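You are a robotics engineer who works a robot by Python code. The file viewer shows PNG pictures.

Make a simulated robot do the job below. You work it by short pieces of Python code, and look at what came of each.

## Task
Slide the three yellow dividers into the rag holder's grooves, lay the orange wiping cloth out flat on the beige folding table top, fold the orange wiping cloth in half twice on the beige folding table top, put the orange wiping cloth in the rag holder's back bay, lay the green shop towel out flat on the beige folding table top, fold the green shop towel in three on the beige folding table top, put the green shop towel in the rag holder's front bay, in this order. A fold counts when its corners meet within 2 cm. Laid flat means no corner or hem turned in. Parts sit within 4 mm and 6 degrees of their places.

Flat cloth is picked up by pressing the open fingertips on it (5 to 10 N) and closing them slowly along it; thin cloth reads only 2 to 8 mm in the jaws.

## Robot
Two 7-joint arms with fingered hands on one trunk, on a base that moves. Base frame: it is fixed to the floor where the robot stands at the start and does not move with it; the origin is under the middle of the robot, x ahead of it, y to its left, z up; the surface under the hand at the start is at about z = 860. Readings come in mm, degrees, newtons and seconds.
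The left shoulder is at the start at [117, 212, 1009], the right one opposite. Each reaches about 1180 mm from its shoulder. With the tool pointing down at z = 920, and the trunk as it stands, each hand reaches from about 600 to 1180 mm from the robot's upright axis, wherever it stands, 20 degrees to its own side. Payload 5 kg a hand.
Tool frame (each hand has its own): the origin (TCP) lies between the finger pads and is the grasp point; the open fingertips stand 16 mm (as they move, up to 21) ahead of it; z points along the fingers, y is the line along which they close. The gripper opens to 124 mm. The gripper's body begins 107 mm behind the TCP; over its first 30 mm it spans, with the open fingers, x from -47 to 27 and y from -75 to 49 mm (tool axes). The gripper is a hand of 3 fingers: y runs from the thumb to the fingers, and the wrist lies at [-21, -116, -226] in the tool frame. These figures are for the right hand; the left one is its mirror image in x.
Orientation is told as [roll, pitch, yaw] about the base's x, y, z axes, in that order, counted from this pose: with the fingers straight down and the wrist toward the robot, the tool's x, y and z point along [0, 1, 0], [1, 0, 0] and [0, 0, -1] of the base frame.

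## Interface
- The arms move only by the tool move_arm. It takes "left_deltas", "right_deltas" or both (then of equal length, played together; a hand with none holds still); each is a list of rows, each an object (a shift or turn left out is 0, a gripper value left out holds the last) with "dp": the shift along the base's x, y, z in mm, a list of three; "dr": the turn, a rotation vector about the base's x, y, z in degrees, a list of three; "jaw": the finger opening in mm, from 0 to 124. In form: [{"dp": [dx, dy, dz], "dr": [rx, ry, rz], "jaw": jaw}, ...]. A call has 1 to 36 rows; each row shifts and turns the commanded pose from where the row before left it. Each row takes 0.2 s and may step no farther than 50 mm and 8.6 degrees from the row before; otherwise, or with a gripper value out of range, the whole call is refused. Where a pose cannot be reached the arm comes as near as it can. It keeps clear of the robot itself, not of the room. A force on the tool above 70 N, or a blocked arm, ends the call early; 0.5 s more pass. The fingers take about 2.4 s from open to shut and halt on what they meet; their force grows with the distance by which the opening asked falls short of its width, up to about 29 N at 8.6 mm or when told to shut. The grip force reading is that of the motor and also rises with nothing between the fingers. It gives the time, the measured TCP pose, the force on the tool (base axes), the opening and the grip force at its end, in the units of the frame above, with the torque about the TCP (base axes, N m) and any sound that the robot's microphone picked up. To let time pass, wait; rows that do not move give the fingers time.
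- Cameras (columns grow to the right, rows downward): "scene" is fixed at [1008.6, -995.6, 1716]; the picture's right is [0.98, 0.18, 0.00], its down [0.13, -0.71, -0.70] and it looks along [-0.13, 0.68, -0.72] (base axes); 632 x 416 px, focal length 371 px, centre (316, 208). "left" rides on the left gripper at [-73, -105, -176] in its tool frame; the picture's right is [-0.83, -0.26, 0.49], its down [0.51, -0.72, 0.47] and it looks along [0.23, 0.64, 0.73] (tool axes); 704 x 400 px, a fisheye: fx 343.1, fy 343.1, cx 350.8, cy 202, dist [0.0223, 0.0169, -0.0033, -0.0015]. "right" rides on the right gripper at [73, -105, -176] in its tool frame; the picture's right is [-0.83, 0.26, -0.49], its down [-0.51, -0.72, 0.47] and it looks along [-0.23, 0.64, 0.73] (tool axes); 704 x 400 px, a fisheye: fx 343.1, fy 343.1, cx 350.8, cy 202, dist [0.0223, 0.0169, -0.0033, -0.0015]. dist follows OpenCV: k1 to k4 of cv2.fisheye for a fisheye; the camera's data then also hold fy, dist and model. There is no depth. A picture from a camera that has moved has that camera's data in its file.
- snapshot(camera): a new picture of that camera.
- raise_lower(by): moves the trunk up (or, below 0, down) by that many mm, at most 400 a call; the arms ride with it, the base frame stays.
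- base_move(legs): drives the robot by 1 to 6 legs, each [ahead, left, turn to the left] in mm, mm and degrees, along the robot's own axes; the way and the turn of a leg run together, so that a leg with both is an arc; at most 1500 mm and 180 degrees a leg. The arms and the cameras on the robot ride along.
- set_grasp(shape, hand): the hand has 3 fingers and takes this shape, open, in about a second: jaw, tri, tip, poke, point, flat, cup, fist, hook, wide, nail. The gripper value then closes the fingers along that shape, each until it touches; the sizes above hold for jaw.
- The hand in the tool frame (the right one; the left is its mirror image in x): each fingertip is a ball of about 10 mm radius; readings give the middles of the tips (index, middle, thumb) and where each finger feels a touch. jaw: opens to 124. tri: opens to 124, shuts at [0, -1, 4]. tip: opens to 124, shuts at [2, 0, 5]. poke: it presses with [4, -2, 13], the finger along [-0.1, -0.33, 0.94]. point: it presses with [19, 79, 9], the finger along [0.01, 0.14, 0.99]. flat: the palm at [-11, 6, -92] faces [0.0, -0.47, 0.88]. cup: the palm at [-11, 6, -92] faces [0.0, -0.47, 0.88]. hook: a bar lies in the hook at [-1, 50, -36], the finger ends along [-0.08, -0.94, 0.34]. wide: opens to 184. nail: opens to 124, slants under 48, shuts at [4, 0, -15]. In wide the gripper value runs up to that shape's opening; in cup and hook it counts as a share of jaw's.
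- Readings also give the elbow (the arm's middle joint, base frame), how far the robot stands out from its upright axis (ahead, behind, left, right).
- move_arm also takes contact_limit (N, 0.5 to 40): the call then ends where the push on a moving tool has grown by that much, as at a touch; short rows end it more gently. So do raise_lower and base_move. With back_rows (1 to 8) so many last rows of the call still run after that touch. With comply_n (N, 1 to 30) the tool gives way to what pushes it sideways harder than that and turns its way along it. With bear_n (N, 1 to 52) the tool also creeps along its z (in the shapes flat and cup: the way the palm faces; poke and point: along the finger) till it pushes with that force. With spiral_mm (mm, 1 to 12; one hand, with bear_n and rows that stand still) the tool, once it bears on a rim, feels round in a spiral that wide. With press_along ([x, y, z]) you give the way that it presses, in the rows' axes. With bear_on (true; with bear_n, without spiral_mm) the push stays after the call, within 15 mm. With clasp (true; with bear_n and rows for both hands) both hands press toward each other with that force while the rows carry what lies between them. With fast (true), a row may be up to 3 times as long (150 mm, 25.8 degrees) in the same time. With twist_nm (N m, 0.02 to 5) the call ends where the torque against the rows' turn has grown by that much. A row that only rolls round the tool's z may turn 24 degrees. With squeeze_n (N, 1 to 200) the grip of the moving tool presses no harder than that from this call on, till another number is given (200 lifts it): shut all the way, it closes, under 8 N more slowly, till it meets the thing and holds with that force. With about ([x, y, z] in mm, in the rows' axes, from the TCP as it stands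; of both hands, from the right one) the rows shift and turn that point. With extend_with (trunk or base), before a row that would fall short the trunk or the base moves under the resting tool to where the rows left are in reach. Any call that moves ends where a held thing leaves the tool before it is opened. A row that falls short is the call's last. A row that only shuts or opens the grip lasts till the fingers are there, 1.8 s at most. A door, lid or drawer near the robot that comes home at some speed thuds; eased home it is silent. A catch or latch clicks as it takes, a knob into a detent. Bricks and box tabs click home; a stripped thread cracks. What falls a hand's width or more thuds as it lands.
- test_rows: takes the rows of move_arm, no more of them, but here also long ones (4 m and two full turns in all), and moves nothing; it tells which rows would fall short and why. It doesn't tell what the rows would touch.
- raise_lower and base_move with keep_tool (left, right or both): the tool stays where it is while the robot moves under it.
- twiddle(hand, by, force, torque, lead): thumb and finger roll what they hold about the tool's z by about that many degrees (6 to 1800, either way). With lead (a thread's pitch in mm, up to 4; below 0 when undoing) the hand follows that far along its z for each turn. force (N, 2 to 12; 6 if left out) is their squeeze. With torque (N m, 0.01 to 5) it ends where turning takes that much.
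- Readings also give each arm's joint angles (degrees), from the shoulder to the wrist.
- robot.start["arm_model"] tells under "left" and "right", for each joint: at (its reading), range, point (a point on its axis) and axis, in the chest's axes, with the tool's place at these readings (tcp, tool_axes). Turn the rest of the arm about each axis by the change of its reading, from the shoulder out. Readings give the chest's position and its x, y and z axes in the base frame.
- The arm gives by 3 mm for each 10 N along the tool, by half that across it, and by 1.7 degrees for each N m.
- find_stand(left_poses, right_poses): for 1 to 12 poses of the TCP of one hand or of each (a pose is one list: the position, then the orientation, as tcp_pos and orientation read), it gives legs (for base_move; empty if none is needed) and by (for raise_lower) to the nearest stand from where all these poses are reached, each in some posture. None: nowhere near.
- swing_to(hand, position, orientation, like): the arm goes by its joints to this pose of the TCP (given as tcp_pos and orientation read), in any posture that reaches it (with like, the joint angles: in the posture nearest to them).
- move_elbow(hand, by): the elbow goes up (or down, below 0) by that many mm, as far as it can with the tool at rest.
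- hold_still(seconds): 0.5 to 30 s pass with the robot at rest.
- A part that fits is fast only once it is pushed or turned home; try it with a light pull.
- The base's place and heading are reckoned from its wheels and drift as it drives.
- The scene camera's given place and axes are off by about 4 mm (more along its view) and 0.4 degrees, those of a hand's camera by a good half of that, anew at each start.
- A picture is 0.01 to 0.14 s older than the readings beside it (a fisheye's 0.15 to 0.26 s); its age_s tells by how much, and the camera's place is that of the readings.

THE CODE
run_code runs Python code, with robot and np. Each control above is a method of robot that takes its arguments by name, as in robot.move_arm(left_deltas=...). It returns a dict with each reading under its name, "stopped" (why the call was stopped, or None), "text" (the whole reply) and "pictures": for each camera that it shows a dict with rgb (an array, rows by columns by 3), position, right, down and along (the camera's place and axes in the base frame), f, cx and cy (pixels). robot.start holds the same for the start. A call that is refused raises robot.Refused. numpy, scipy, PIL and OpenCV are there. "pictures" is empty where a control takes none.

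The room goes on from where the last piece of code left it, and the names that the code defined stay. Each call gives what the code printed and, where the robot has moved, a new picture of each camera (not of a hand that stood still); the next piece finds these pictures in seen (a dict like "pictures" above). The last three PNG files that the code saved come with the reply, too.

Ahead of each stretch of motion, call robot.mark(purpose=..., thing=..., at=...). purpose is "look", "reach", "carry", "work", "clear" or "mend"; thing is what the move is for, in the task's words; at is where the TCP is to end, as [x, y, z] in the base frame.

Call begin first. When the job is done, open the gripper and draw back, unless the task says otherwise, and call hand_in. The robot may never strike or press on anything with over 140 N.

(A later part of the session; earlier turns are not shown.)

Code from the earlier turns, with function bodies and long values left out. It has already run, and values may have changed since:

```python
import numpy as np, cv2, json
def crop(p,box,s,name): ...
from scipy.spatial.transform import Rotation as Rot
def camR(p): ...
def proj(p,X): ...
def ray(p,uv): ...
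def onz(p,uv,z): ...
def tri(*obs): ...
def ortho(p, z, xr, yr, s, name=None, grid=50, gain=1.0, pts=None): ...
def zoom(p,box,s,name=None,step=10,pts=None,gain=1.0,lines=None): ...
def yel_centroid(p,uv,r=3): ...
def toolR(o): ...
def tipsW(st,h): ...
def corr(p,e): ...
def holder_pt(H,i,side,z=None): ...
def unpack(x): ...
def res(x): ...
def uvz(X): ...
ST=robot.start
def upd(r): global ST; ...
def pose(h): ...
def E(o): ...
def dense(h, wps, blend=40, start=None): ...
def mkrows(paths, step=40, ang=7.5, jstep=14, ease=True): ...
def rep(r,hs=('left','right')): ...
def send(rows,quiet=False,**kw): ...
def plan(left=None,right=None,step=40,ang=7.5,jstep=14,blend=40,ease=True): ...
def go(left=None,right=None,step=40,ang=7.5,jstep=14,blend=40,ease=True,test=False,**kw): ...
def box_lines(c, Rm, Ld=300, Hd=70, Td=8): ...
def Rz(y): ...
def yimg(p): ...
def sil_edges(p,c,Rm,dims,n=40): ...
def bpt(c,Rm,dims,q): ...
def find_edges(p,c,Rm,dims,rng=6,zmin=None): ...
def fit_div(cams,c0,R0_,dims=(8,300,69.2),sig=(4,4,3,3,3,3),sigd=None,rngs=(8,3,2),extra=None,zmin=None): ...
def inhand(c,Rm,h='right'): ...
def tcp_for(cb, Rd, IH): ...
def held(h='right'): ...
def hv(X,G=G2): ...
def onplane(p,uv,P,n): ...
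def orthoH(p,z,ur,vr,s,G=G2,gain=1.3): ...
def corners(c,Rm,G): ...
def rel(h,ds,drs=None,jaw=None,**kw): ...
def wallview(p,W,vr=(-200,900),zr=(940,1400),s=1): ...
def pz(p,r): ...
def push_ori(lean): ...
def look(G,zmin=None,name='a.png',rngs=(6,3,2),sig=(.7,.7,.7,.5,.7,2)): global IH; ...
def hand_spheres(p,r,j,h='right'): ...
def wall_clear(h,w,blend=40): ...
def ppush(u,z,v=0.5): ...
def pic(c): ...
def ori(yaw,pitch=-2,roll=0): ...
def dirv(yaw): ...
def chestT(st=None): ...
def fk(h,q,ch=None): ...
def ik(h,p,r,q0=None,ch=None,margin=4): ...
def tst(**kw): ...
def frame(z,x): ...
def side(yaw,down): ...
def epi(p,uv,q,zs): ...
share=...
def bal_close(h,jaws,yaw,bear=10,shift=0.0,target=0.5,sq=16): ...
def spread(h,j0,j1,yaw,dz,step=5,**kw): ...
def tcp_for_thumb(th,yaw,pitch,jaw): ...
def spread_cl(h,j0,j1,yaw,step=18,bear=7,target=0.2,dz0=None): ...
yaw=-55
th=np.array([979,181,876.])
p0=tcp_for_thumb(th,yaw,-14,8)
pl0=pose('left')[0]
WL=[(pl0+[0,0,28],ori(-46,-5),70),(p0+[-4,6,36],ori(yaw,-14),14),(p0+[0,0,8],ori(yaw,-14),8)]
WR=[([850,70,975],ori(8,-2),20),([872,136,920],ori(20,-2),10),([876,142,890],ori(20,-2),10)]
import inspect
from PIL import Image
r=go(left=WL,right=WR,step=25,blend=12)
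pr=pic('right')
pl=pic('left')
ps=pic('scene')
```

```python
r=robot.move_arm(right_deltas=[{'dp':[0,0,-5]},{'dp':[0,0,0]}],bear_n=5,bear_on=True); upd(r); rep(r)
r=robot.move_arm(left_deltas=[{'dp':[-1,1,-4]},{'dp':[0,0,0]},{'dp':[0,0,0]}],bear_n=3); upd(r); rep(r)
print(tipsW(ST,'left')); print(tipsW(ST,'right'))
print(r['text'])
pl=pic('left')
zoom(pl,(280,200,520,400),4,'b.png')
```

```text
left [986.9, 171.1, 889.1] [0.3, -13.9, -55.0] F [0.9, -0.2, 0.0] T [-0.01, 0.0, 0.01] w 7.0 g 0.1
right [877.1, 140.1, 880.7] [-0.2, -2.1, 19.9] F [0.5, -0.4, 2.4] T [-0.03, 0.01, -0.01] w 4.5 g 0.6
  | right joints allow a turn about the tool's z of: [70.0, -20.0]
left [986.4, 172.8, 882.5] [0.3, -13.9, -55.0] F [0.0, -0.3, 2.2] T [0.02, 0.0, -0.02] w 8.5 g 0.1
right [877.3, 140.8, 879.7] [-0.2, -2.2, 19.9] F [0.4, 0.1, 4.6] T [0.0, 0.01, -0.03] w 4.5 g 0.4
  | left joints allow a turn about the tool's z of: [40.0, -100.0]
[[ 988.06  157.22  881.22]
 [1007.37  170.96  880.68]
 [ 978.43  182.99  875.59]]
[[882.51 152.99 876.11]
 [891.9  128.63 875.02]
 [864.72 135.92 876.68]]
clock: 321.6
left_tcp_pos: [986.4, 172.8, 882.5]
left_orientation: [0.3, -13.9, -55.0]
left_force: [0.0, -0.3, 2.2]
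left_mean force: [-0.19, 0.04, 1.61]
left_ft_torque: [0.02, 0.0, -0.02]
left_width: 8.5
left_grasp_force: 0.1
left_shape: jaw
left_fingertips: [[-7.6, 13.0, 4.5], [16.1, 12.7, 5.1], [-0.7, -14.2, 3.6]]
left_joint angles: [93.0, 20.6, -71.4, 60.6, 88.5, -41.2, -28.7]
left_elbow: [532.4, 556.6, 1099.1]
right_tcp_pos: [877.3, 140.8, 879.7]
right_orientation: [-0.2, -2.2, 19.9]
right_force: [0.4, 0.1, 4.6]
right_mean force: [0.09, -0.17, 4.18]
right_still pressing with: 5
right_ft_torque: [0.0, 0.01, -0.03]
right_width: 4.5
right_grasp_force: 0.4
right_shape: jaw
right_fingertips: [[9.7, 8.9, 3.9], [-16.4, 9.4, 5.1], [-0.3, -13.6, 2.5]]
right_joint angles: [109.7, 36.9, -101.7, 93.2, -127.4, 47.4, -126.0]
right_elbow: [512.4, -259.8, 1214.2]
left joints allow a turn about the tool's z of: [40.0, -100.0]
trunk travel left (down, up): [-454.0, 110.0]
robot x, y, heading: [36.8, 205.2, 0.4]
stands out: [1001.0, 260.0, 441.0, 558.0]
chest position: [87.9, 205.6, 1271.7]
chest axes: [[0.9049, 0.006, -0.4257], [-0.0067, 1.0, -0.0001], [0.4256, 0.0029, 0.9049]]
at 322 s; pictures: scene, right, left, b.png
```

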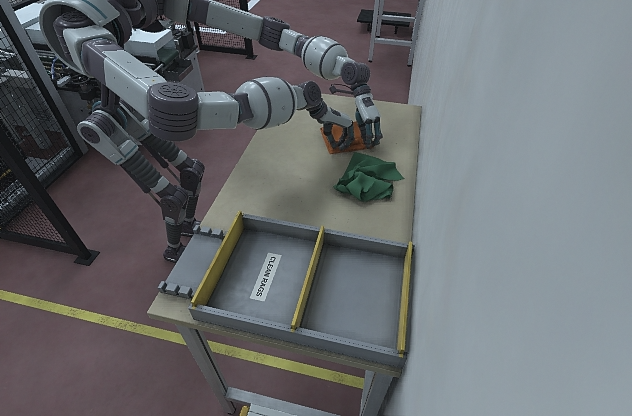

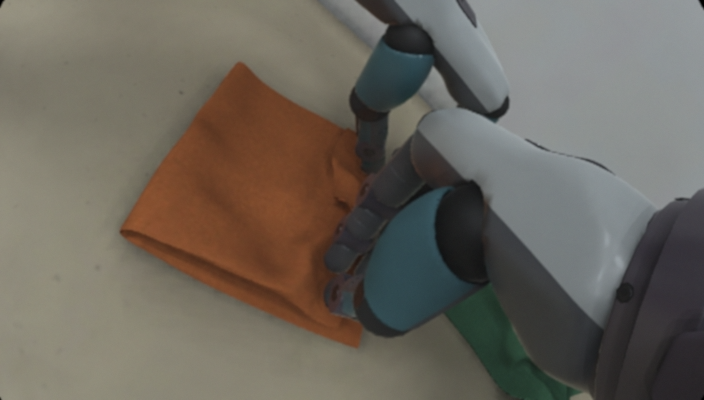

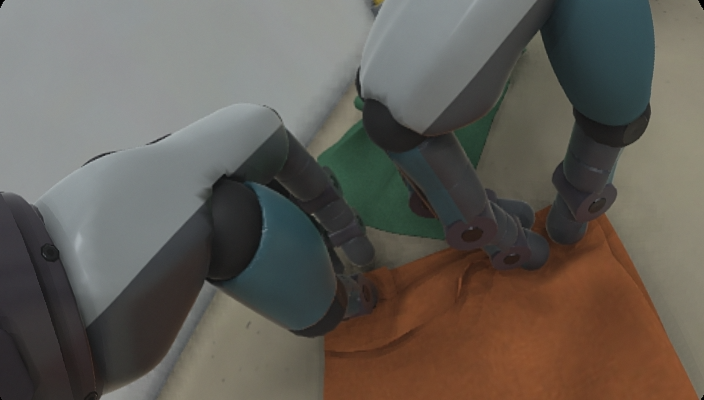

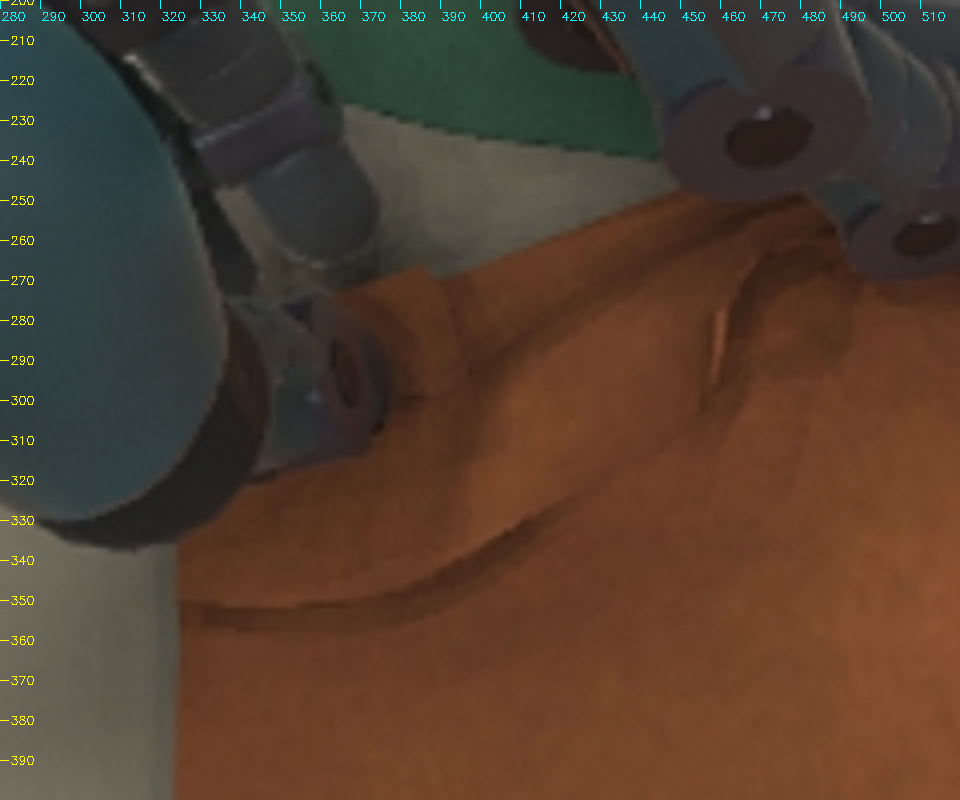

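```python
robot.mark(purpose='mend',thing='orange wiping cloth',at=[1016,181,882])
r=robot.move_arm(left_deltas=[{'dp':[4.5,1.2,0]}]*4,bear_n=2.8); upd(r); rep(r)
print(tipsW(ST,'left')); print(tipsW(ST,'right'))
pl=pic('left'); pr=pic('right')
zoom(pl,(280,200,520,400),4,'b.png')
zoom(pr,(100,40,420,360),3,'a.png')
```

```text
left [1004.8, 176.7, 881.9] [0.0, -13.7, -55.0] F [-1.5, 0.0, 1.9] T [0.01, 0.07, 0.01] w 8.7 g 0.0
right [877.2, 140.9, 879.7] [-0.2, -2.2, 19.9] F [0.6, 0.6, 4.9] T [0.02, 0.0, -0.02] w 4.5 g 1.0
  | left joints allow a turn about the tool's z of: [40.0, -140.0]
[[1006.43  161.12  880.61]
 [1025.76  174.84  879.95]
 [ 995.94  189.    873.99]]
[[882.41 153.09 876.11]
 [891.8  128.73 875.02]
 [864.62 136.02 876.68]]
at 323 s; pictures: scene, left, b.png, a.png
```

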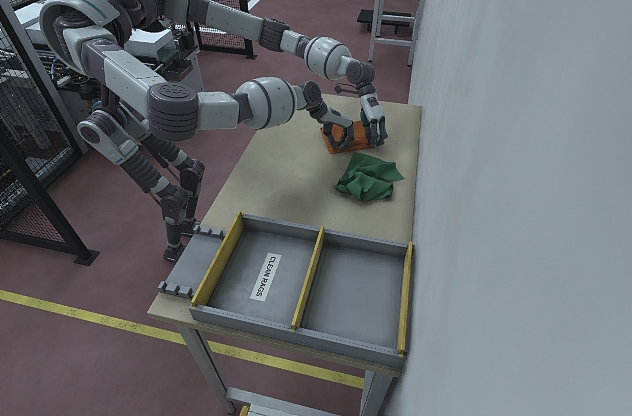

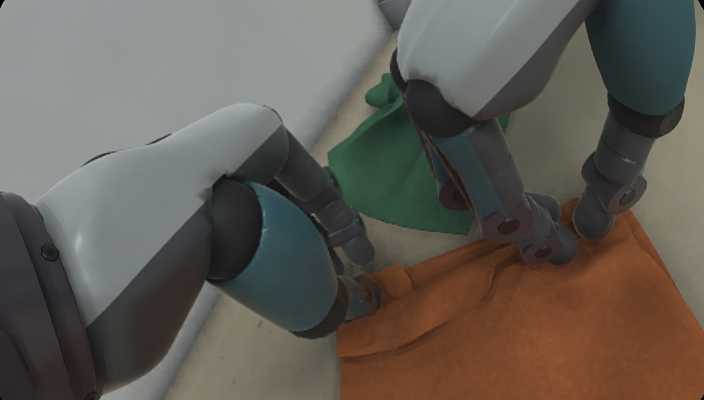

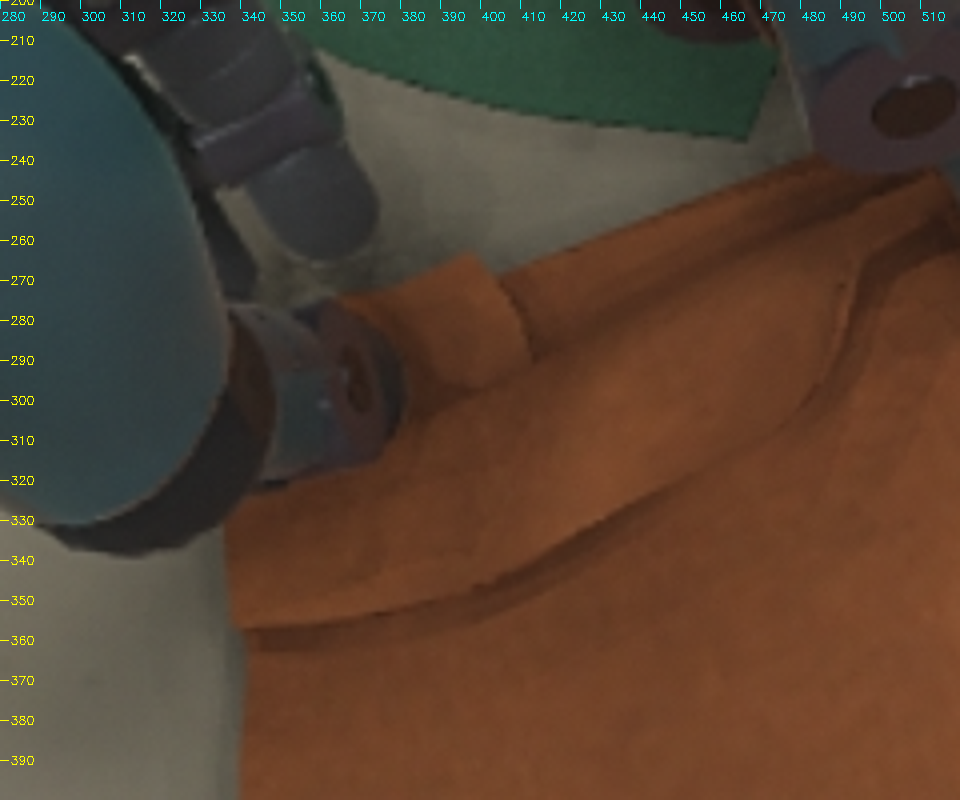

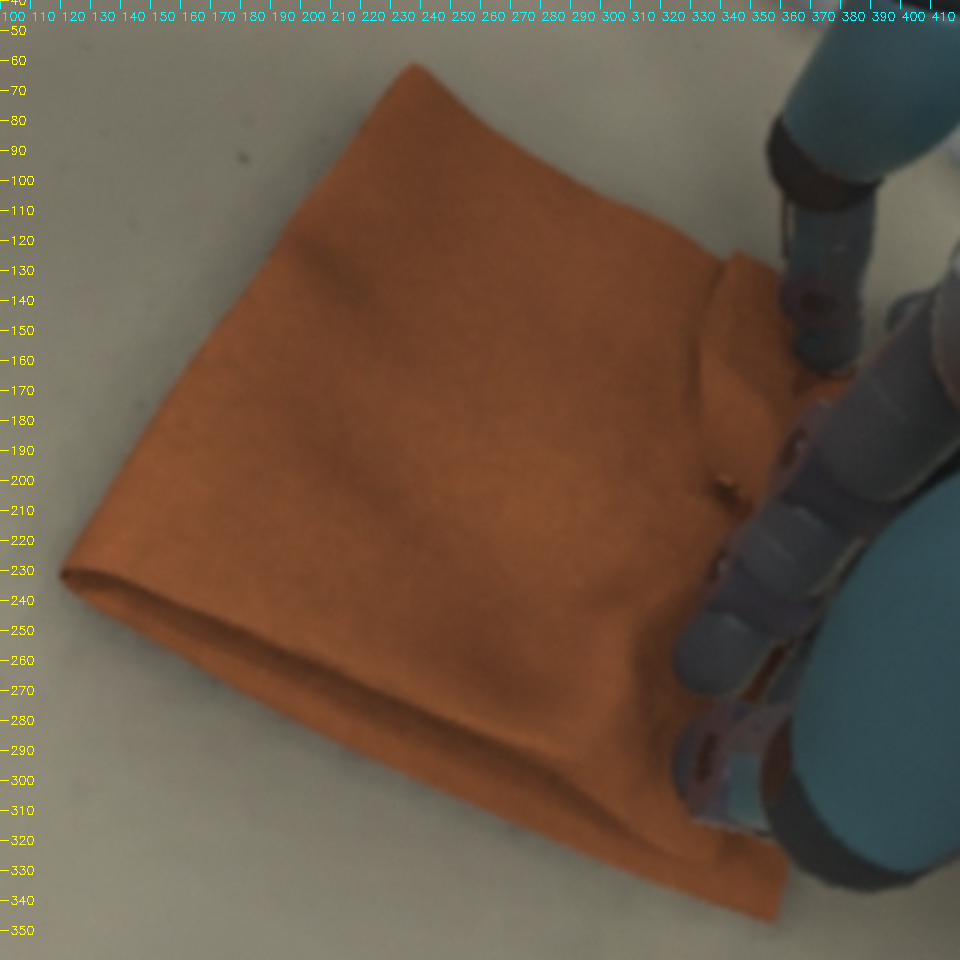

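```python
for nm,uv,z in [('Acorner',(398,263),876),('A2',(412,291),873),('edge',(402,270),862),('Dcorner?',(335,325),872),('pleat end',(338,357),872),('far edge',(338,398),866),('base edge',(480,240),862)]:
    print(nm,onz(pl,uv,z).round(1), onz(pl,uv,866).round(1))
ortho(pl,868,(900,1060),(110,270),6,'a.png',grid=10,gain=1.6)
ortho(ps if False else pic('scene'),866,(880,1080),(100,300),5,'b.png',grid=20,gain=1.4)
```

```text
Acorner [978.  164.6 876. ] [985.5 158.9 866. ]
A2 [964.3 180.7 873. ] [968.8 177.5 866. ]
edge [983.6 161.6 862. ] [980.7 163.8 866. ]
Dcorner? [1009.5  208.5  872. ] [1015.1  206.8  866. ]
pleat end [997.3 227.  872. ] [1002.5  226.1  866. ]
far edge [990.6 249.1 866. ] [990.6 249.1 866. ]
base edge [935.7 139.6 862. ] [934.  142.3 866. ]
at 323 s; pictures: a.png, b.png
```

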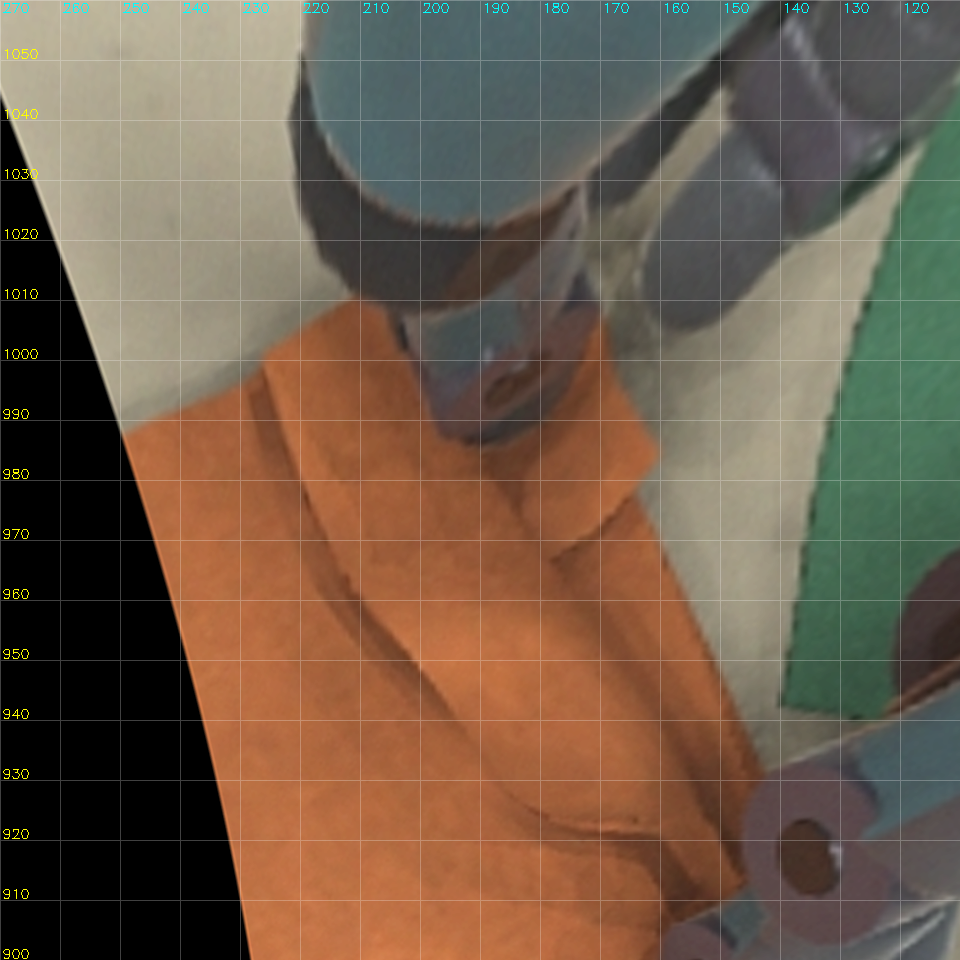

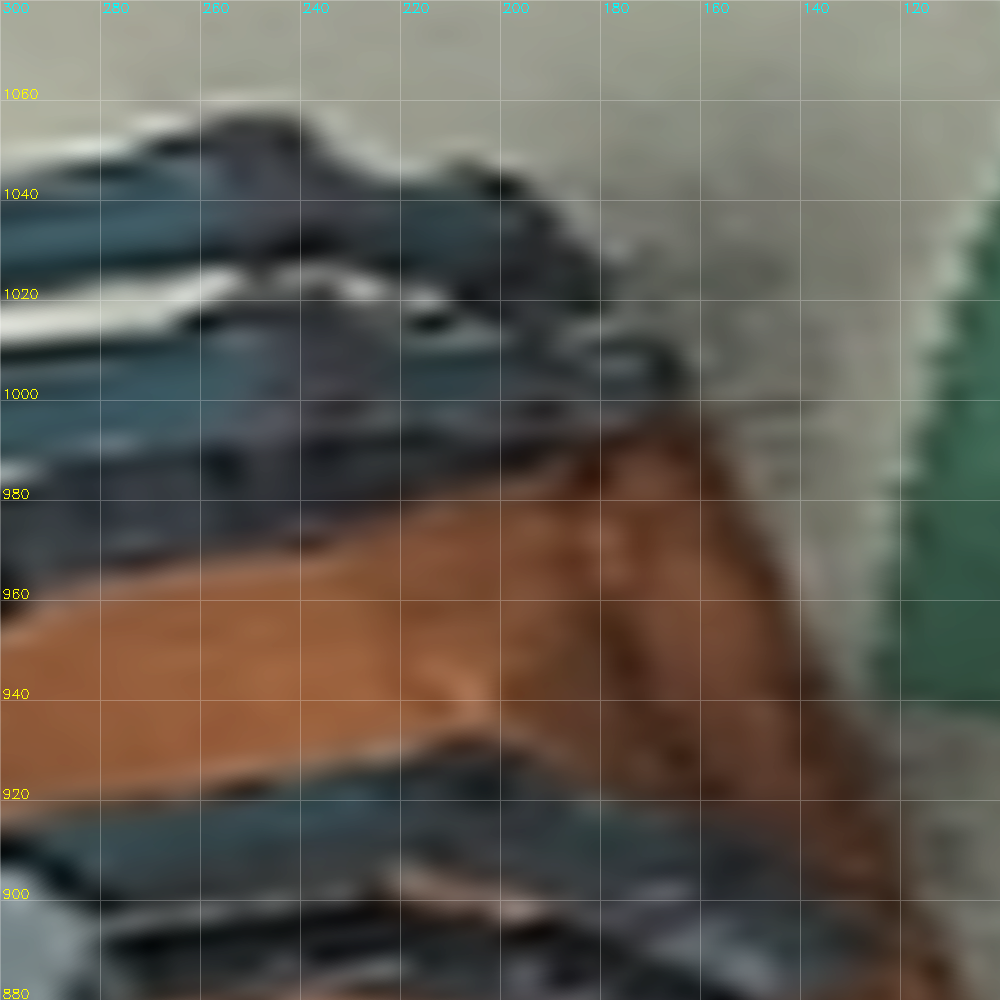

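```python
r=robot.move_arm(left_deltas=[{'dp':[4,1.0,0]}]*3,bear_n=2.8); upd(r); rep(r)
print(tipsW(ST,'left'))
pl=pic('left')
zoom(pl,(280,200,520,400),4,'b.png')
ortho(pl,868,(900,1060),(110,270),6,'a.png',grid=10,gain=1.6)
```

```text
left [1015.2, 180.4, 881.6] [0.1, -13.8, -55.0] F [-0.8, -0.1, 1.4] T [0.04, 0.03, 0.03] w 8.3 g 0.2
right [877.2, 140.9, 879.7] [-0.2, -2.2, 19.9] F [1.2, 0.2, 4.1] T [0.02, 0.04, 0.01] w 4.5 g 0.4
  | left joints allow a turn about the tool's z of: [30.0, -140.0]
[[1016.84  164.82  880.32]
 [1036.16  178.55  879.7 ]
 [1009.4   192.19  873.68]]
at 324 s; pictures: scene, left, b.png, a.png
```

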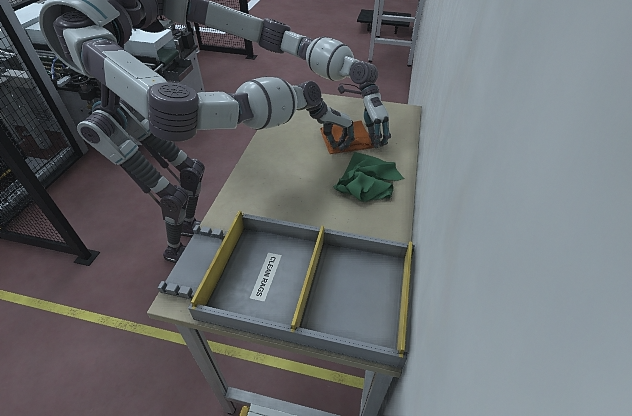

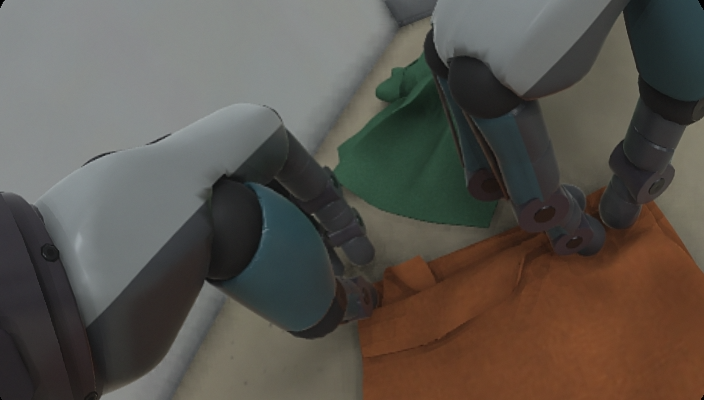

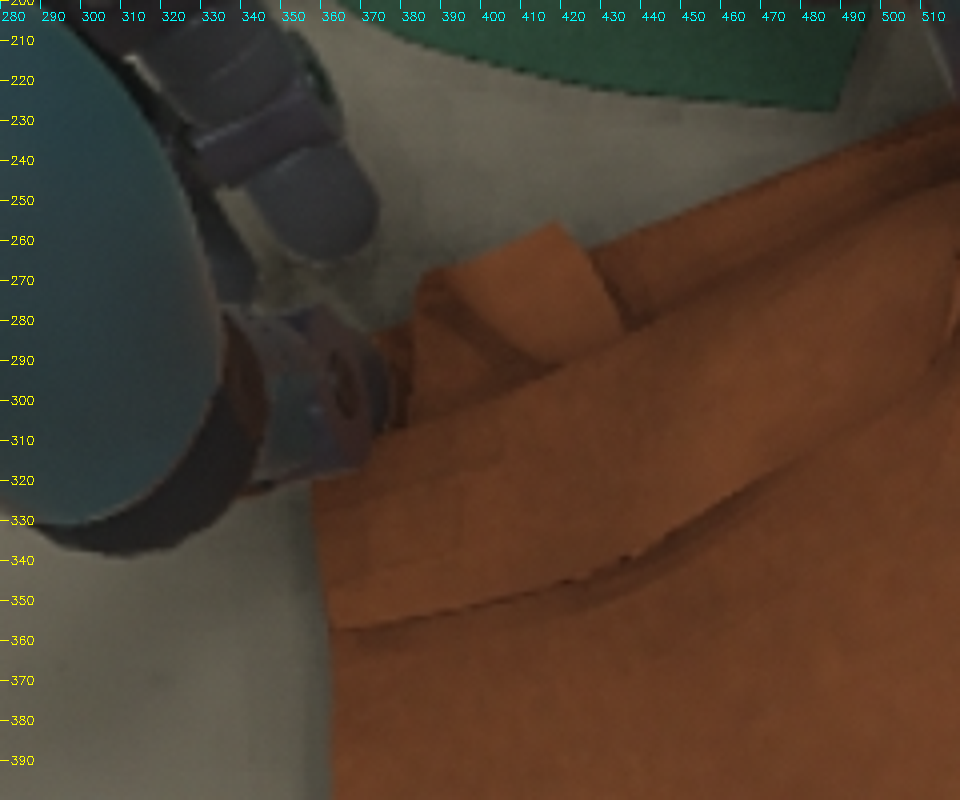

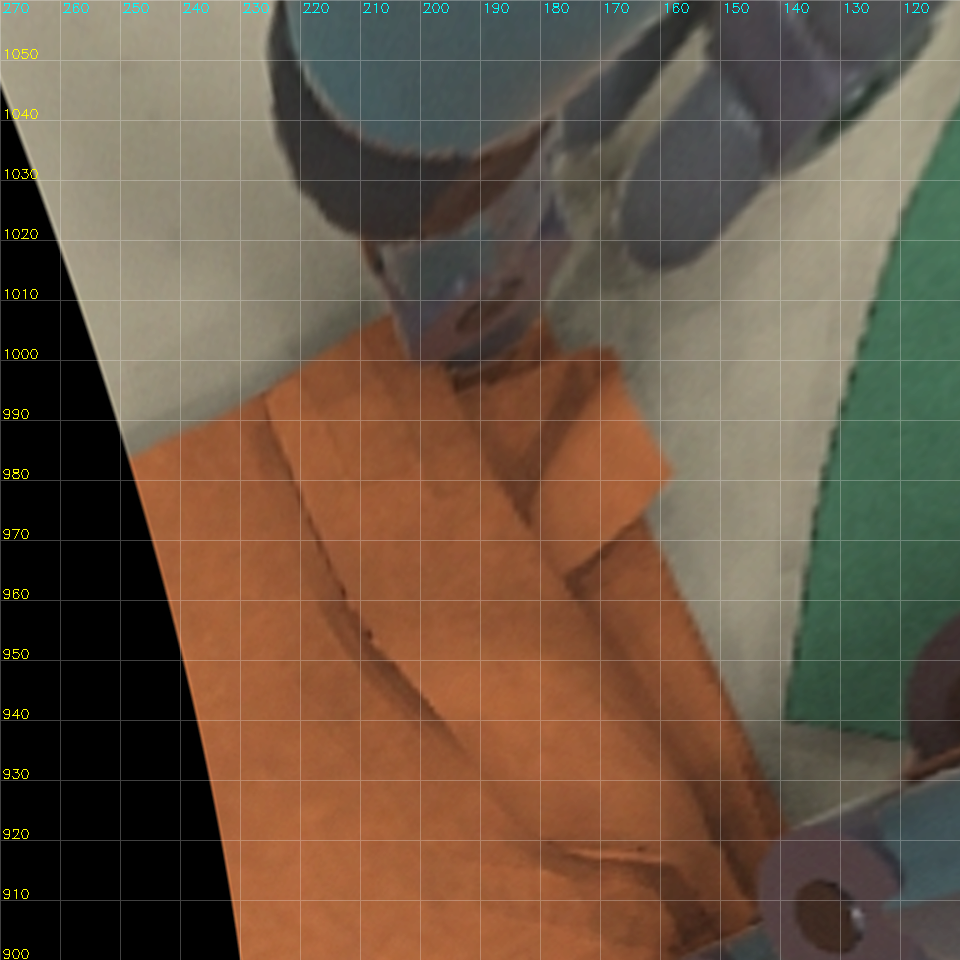

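```python
pr=pic('right')
ortho(pr,866,(770,1030),(70,350),3.6,'a.png',grid=20,gain=1.5)
zoom(pr,(270,240,400,370),7,'b.png',gain=1.6)
zoom(pl,(480,170,704,340),4,'c.png',gain=1.6)
```

```text
at 324 s; pictures: a.png, b.png, c.png
```

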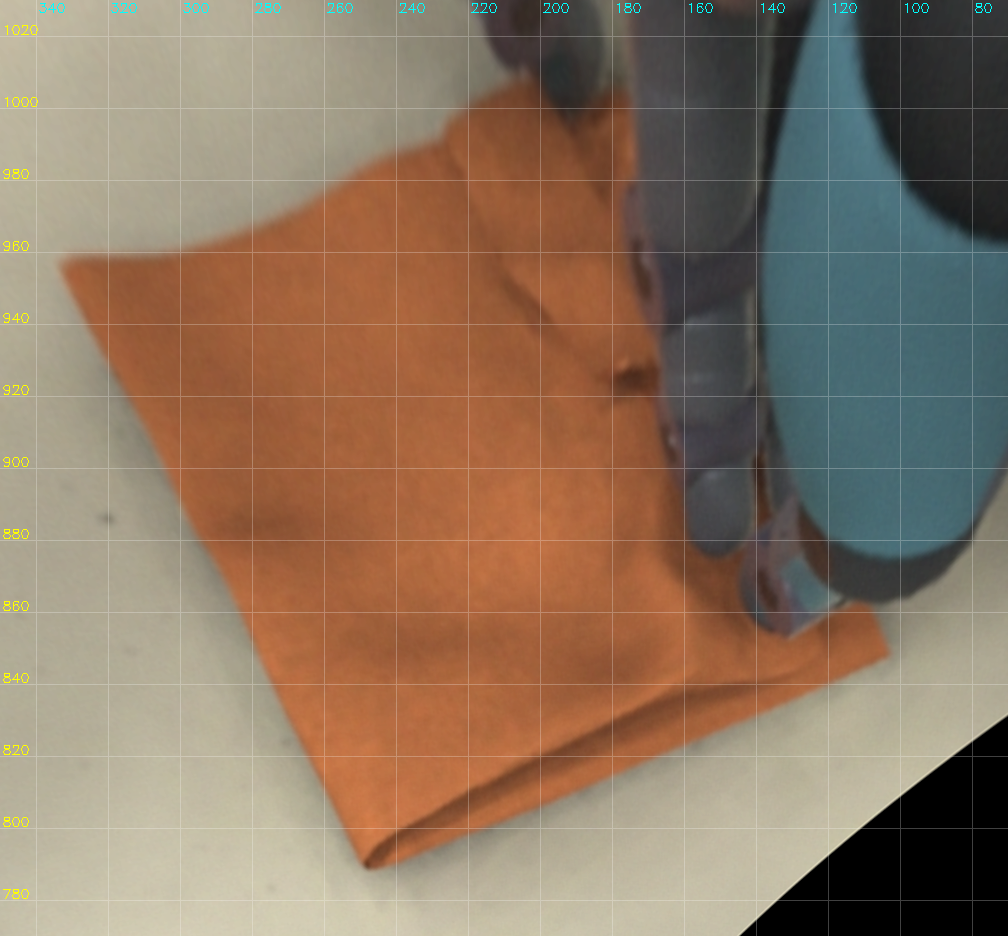

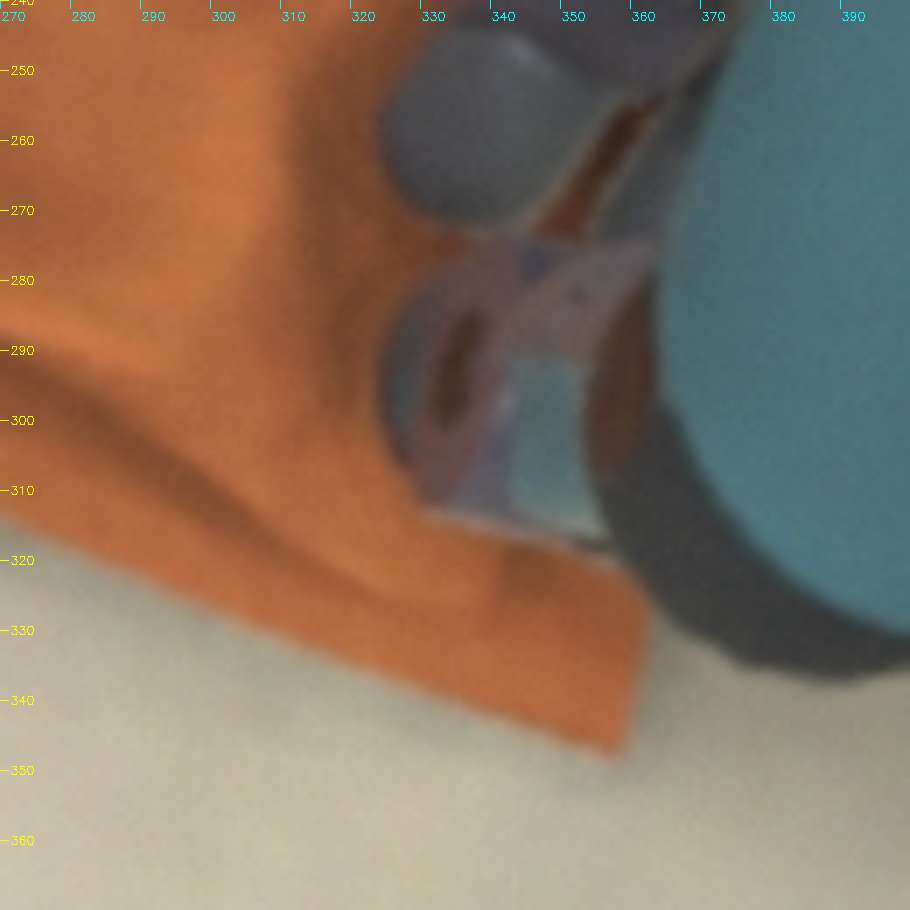

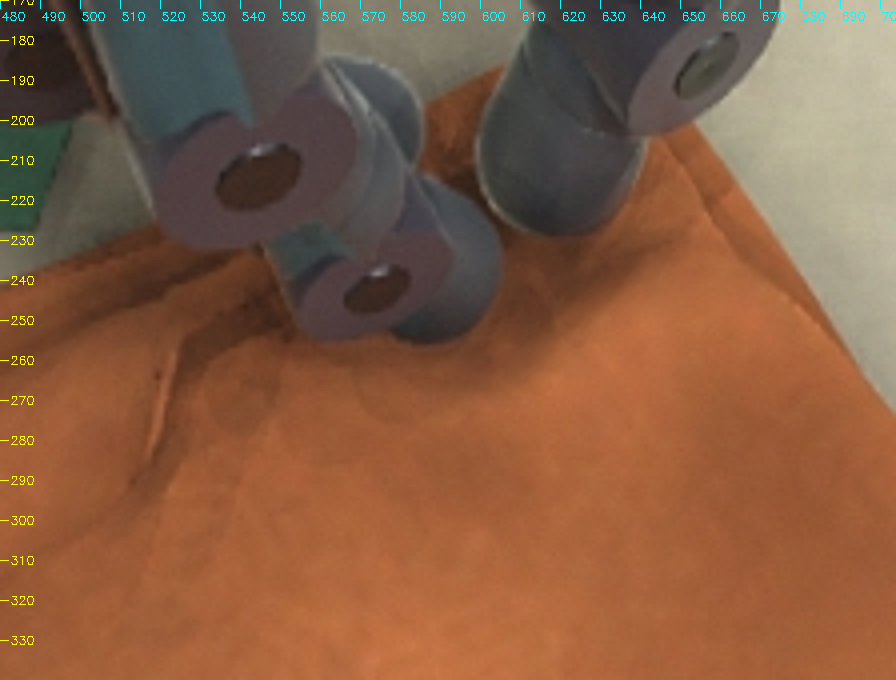

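```python
P,Rr=pose('left')
yaw=-68
WL=[(P+[-1,3,16],ori(-57,-12),12),(np.array([985,220,905.]),ori(-65,-5),40),(np.array([978,229,893.]),ori(yaw,-2.6),47)]
r=tst(left=WL,step=20,blend=10)
if 'every row' in r['text']:
    robot.mark(purpose='mend',thing='orange wiping cloth',at=[978,229,882])
    r=go(left=WL,step=20,blend=10)
    print(tipsW(ST,'left'))
    pl=pic('left'); pr=pic('right')
    ortho(pl,870,(900,1060),(110,290),5.5,'a.png',grid=10,gain=1.6,pts=[tuple(t[:2]) for t in tipsW(ST,'left')]) if False else ortho(pl,870,(900,1060),(110,290),5.5,'a.png',grid=10,gain=1.6)
    ortho(pr,868,(770,1030),(70,350),3.6,'b.png',grid=20,gain=1.5)
```

```text
6 rows: every row is in reach
left [979.3, 227.2, 892.1] [0.1, -2.9, -67.8] F [0.0, 0.6, 0.7] T [0.01, -0.01, 0.01] w 41.3 g 0.0
  | left joints allow a turn about the tool's z of: [30.0, -160.0]
[[ 984.58  194.16  889.23]
 [1006.08  203.41  888.05]
 [ 967.02  257.03  886.56]]
at 326 s; pictures: scene, left, a.png, b.png
```

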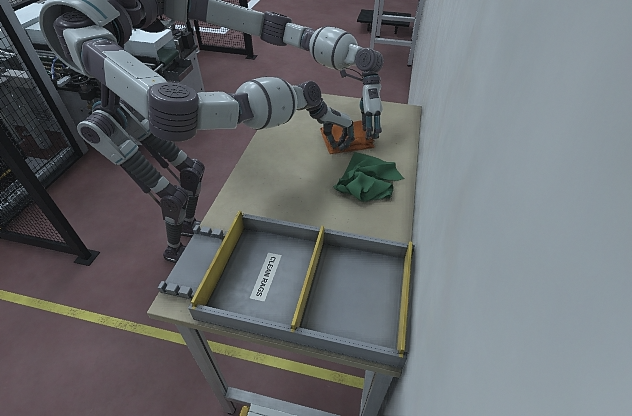

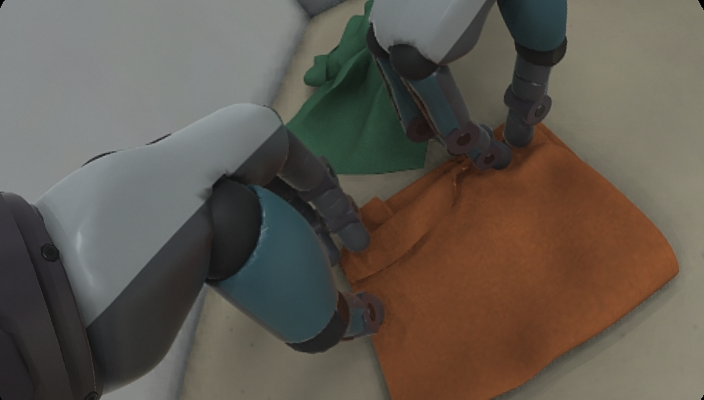

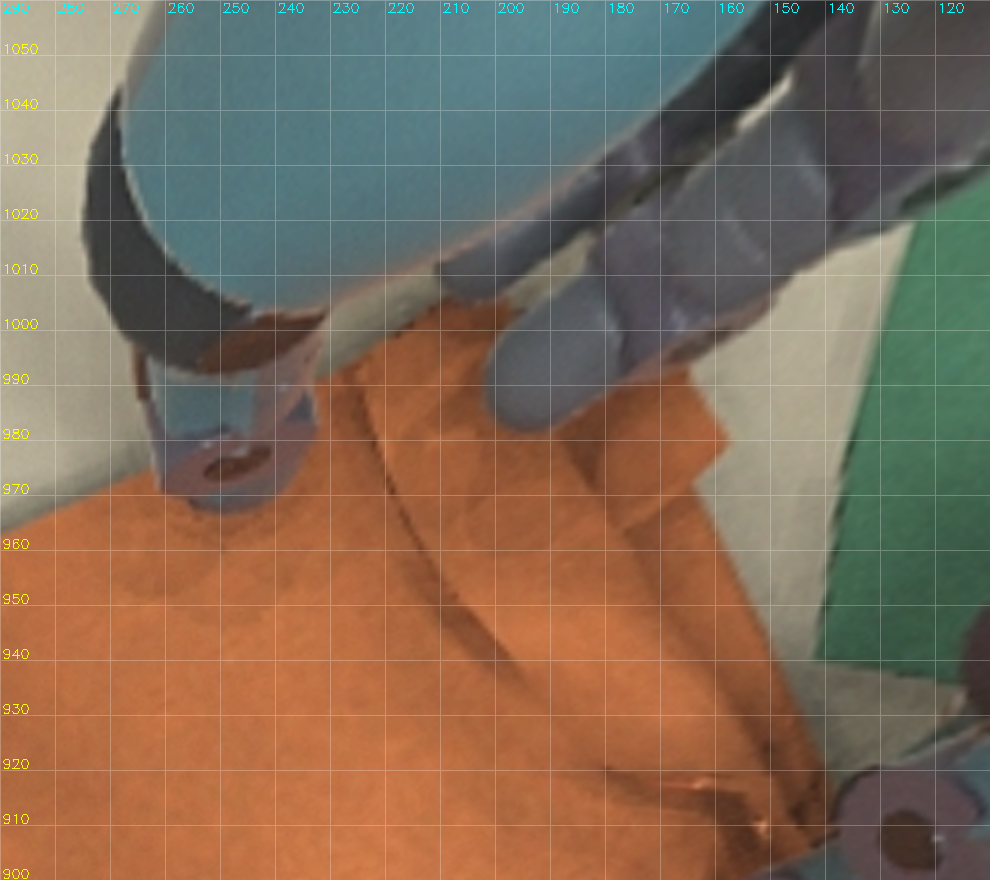

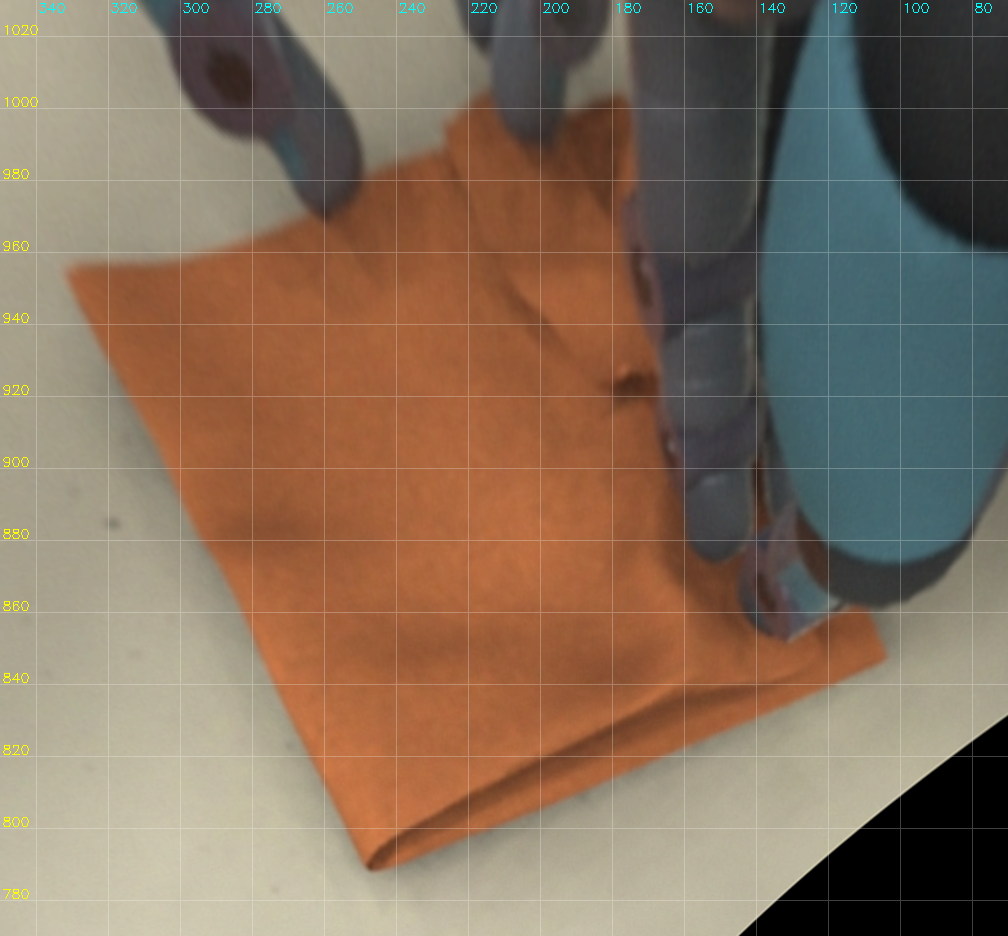

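```python
r=rel('left',[[-6,2,-3],[-3,1,-4],[0,0,-3],[0,0,0],[0,0,0]],jaw=47,bear_n=7)
print(tipsW(ST,'left'),share(r))
pl=pic('left')
ortho(pl,868,(900,1060),(110,290),5.5,'a.png',grid=10,gain=1.6)
```

```text
left [969.3, 230.7, 880.7] [0.2, -2.5, -67.9] F [1.1, -1.5, 8.0] T [0.28, 0.11, 0.01] w 47.2 g 0.0
  | left joints allow a turn about the tool's z of: [30.0, -160.0]
[[973.97 196.65 876.72]
 [997.01 206.62 878.18]
 [957.65 262.07 876.44]] (np.float64(-0.0028711736962862347), np.float64(66.53940900400809), np.float64(8.95))
at 327 s; pictures: scene, left, a.png
```

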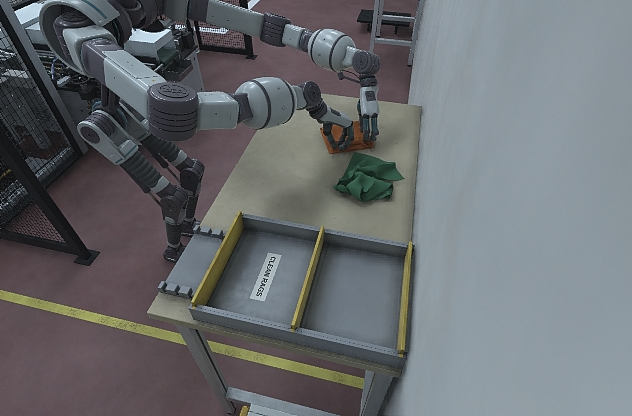

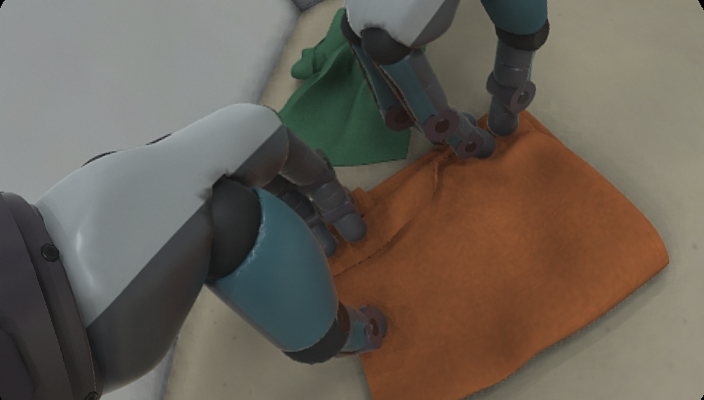

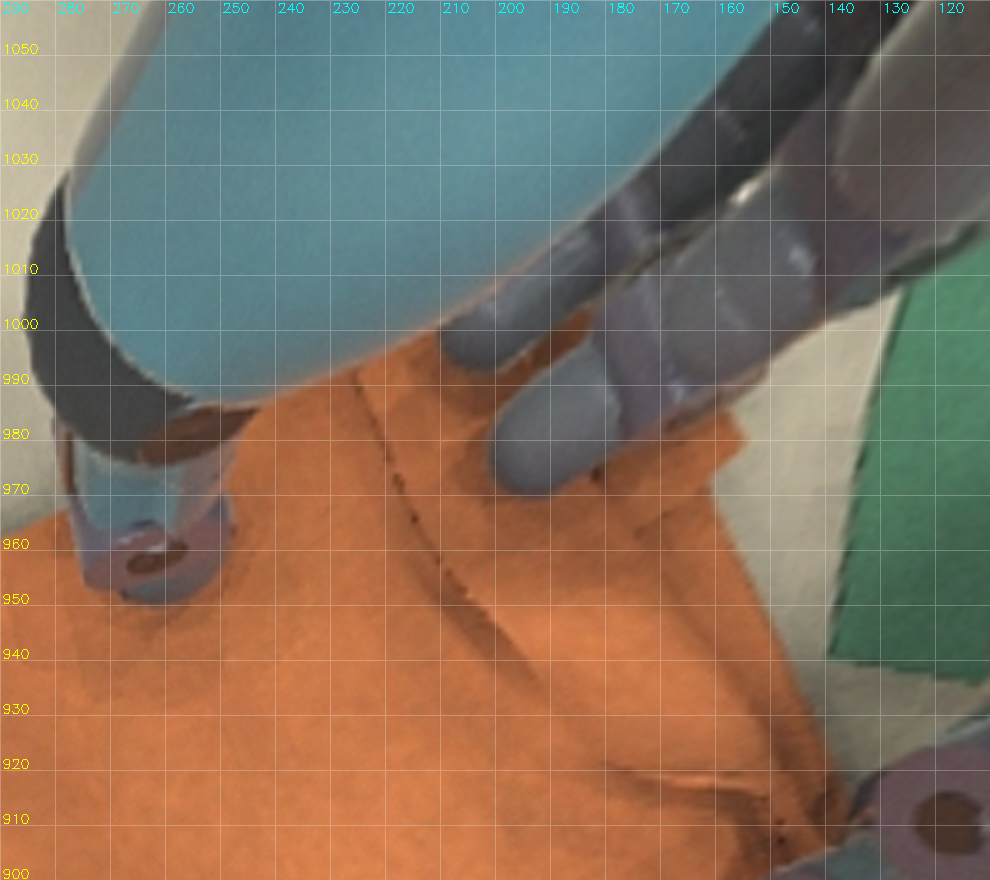

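```python
n=Rot.from_euler('z',yaw,degrees=True).apply([0,1,0])
r=rel('left',[[0,0,0]]*4,drs=[(n*1.6).tolist()]+[[0,0,0]]*3,bear_n=7)
print(tipsW(ST,'left'),share(r))
```

```text
left [970.4, 229.2, 879.2] [0.3, -1.1, -68.1] F [1.1, -1.4, 6.9] T [0.17, 0.07, -0.07] w 48.2 g 0.1
  | left joints allow a turn about the tool's z of: [30.0, -160.0]
[[974.92 195.24 874.39]
 [998.01 205.09 875.91]
 [956.   261.05 875.12]] (np.float64(0.0006124591050420769), np.float64(68.08901515708206), np.float64(5.63))
at 328 s; pictures: scene
```

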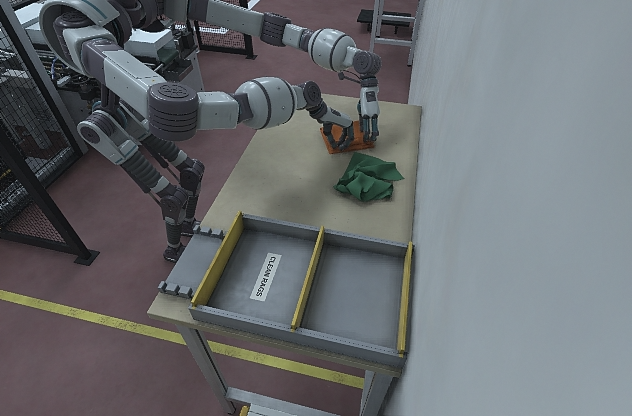

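```python
r=rel('left',[[0,0,0]]*4,drs=[(n*1.2).tolist()]+[[0,0,0]]*3,bear_n=7)
print(tipsW(ST,'left').round(1),share(r))
s=share(r)[0]
if 0.12<s<0.5:
    r=spread_cl('left',48,62,yaw,step=14,bear=7,target=0.25)
    pl=pic('left')
    ortho(pl,868,(900,1060),(110,290),5.5,'a.png',grid=10,gain=1.6)
    ortho(pic('right'),868,(770,1030),(70,350),3.6,'b.png',grid=20,gain=1.5)
```

```text
left [970.0, 229.3, 879.1] [0.1, -0.2, -68.1] F [0.2, 0.1, 6.6] T [-0.03, -0.03, -0.03] w 46.4 g 0.0
  | left joints allow a turn about the tool's z of: [30.0, -160.0]
[[974.5 195.4 873.8]
 [997.6 205.2 875.2]
 [956.9 262.2 874.4]] (np.float64(0.5677585517984461), np.float64(68.36412755811487), np.float64(7.26))
at 330 s; pictures: scene
```

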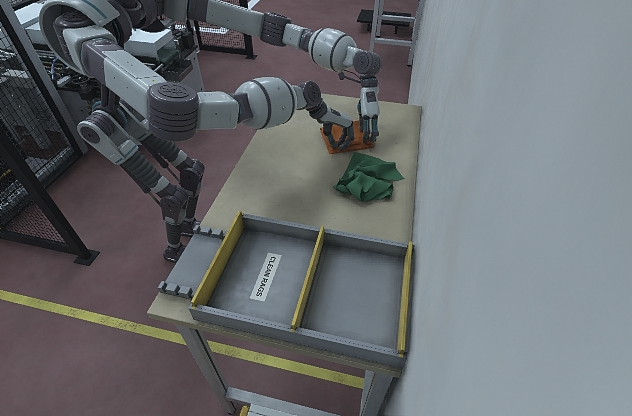

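```python
r=spread_cl('left',47,62,yaw,step=15,bear=7,target=0.3,dz0=0.7)
print(tipsW(ST,'left').round(1))
pl=pic('left')
ortho(pl,868,(900,1060),(110,290),5.5,'a.png',grid=10,gain=1.6)
ortho(pic('right'),868,(770,1030),(70,350),3.6,'b.png',grid=20,gain=1.5)
```

```text
jaw 62 w 56.8 g 5.8 share 0.30 F 6.6 dz 0.7 [960. 256. 877.] [990. 190. 876.]
[[ 977.7  187.7  875.6]
 [1002.5  191.4  875.5]
 [ 960.1  255.9  877. ]]
at 332 s; pictures: scene, left, a.png, b.png
```

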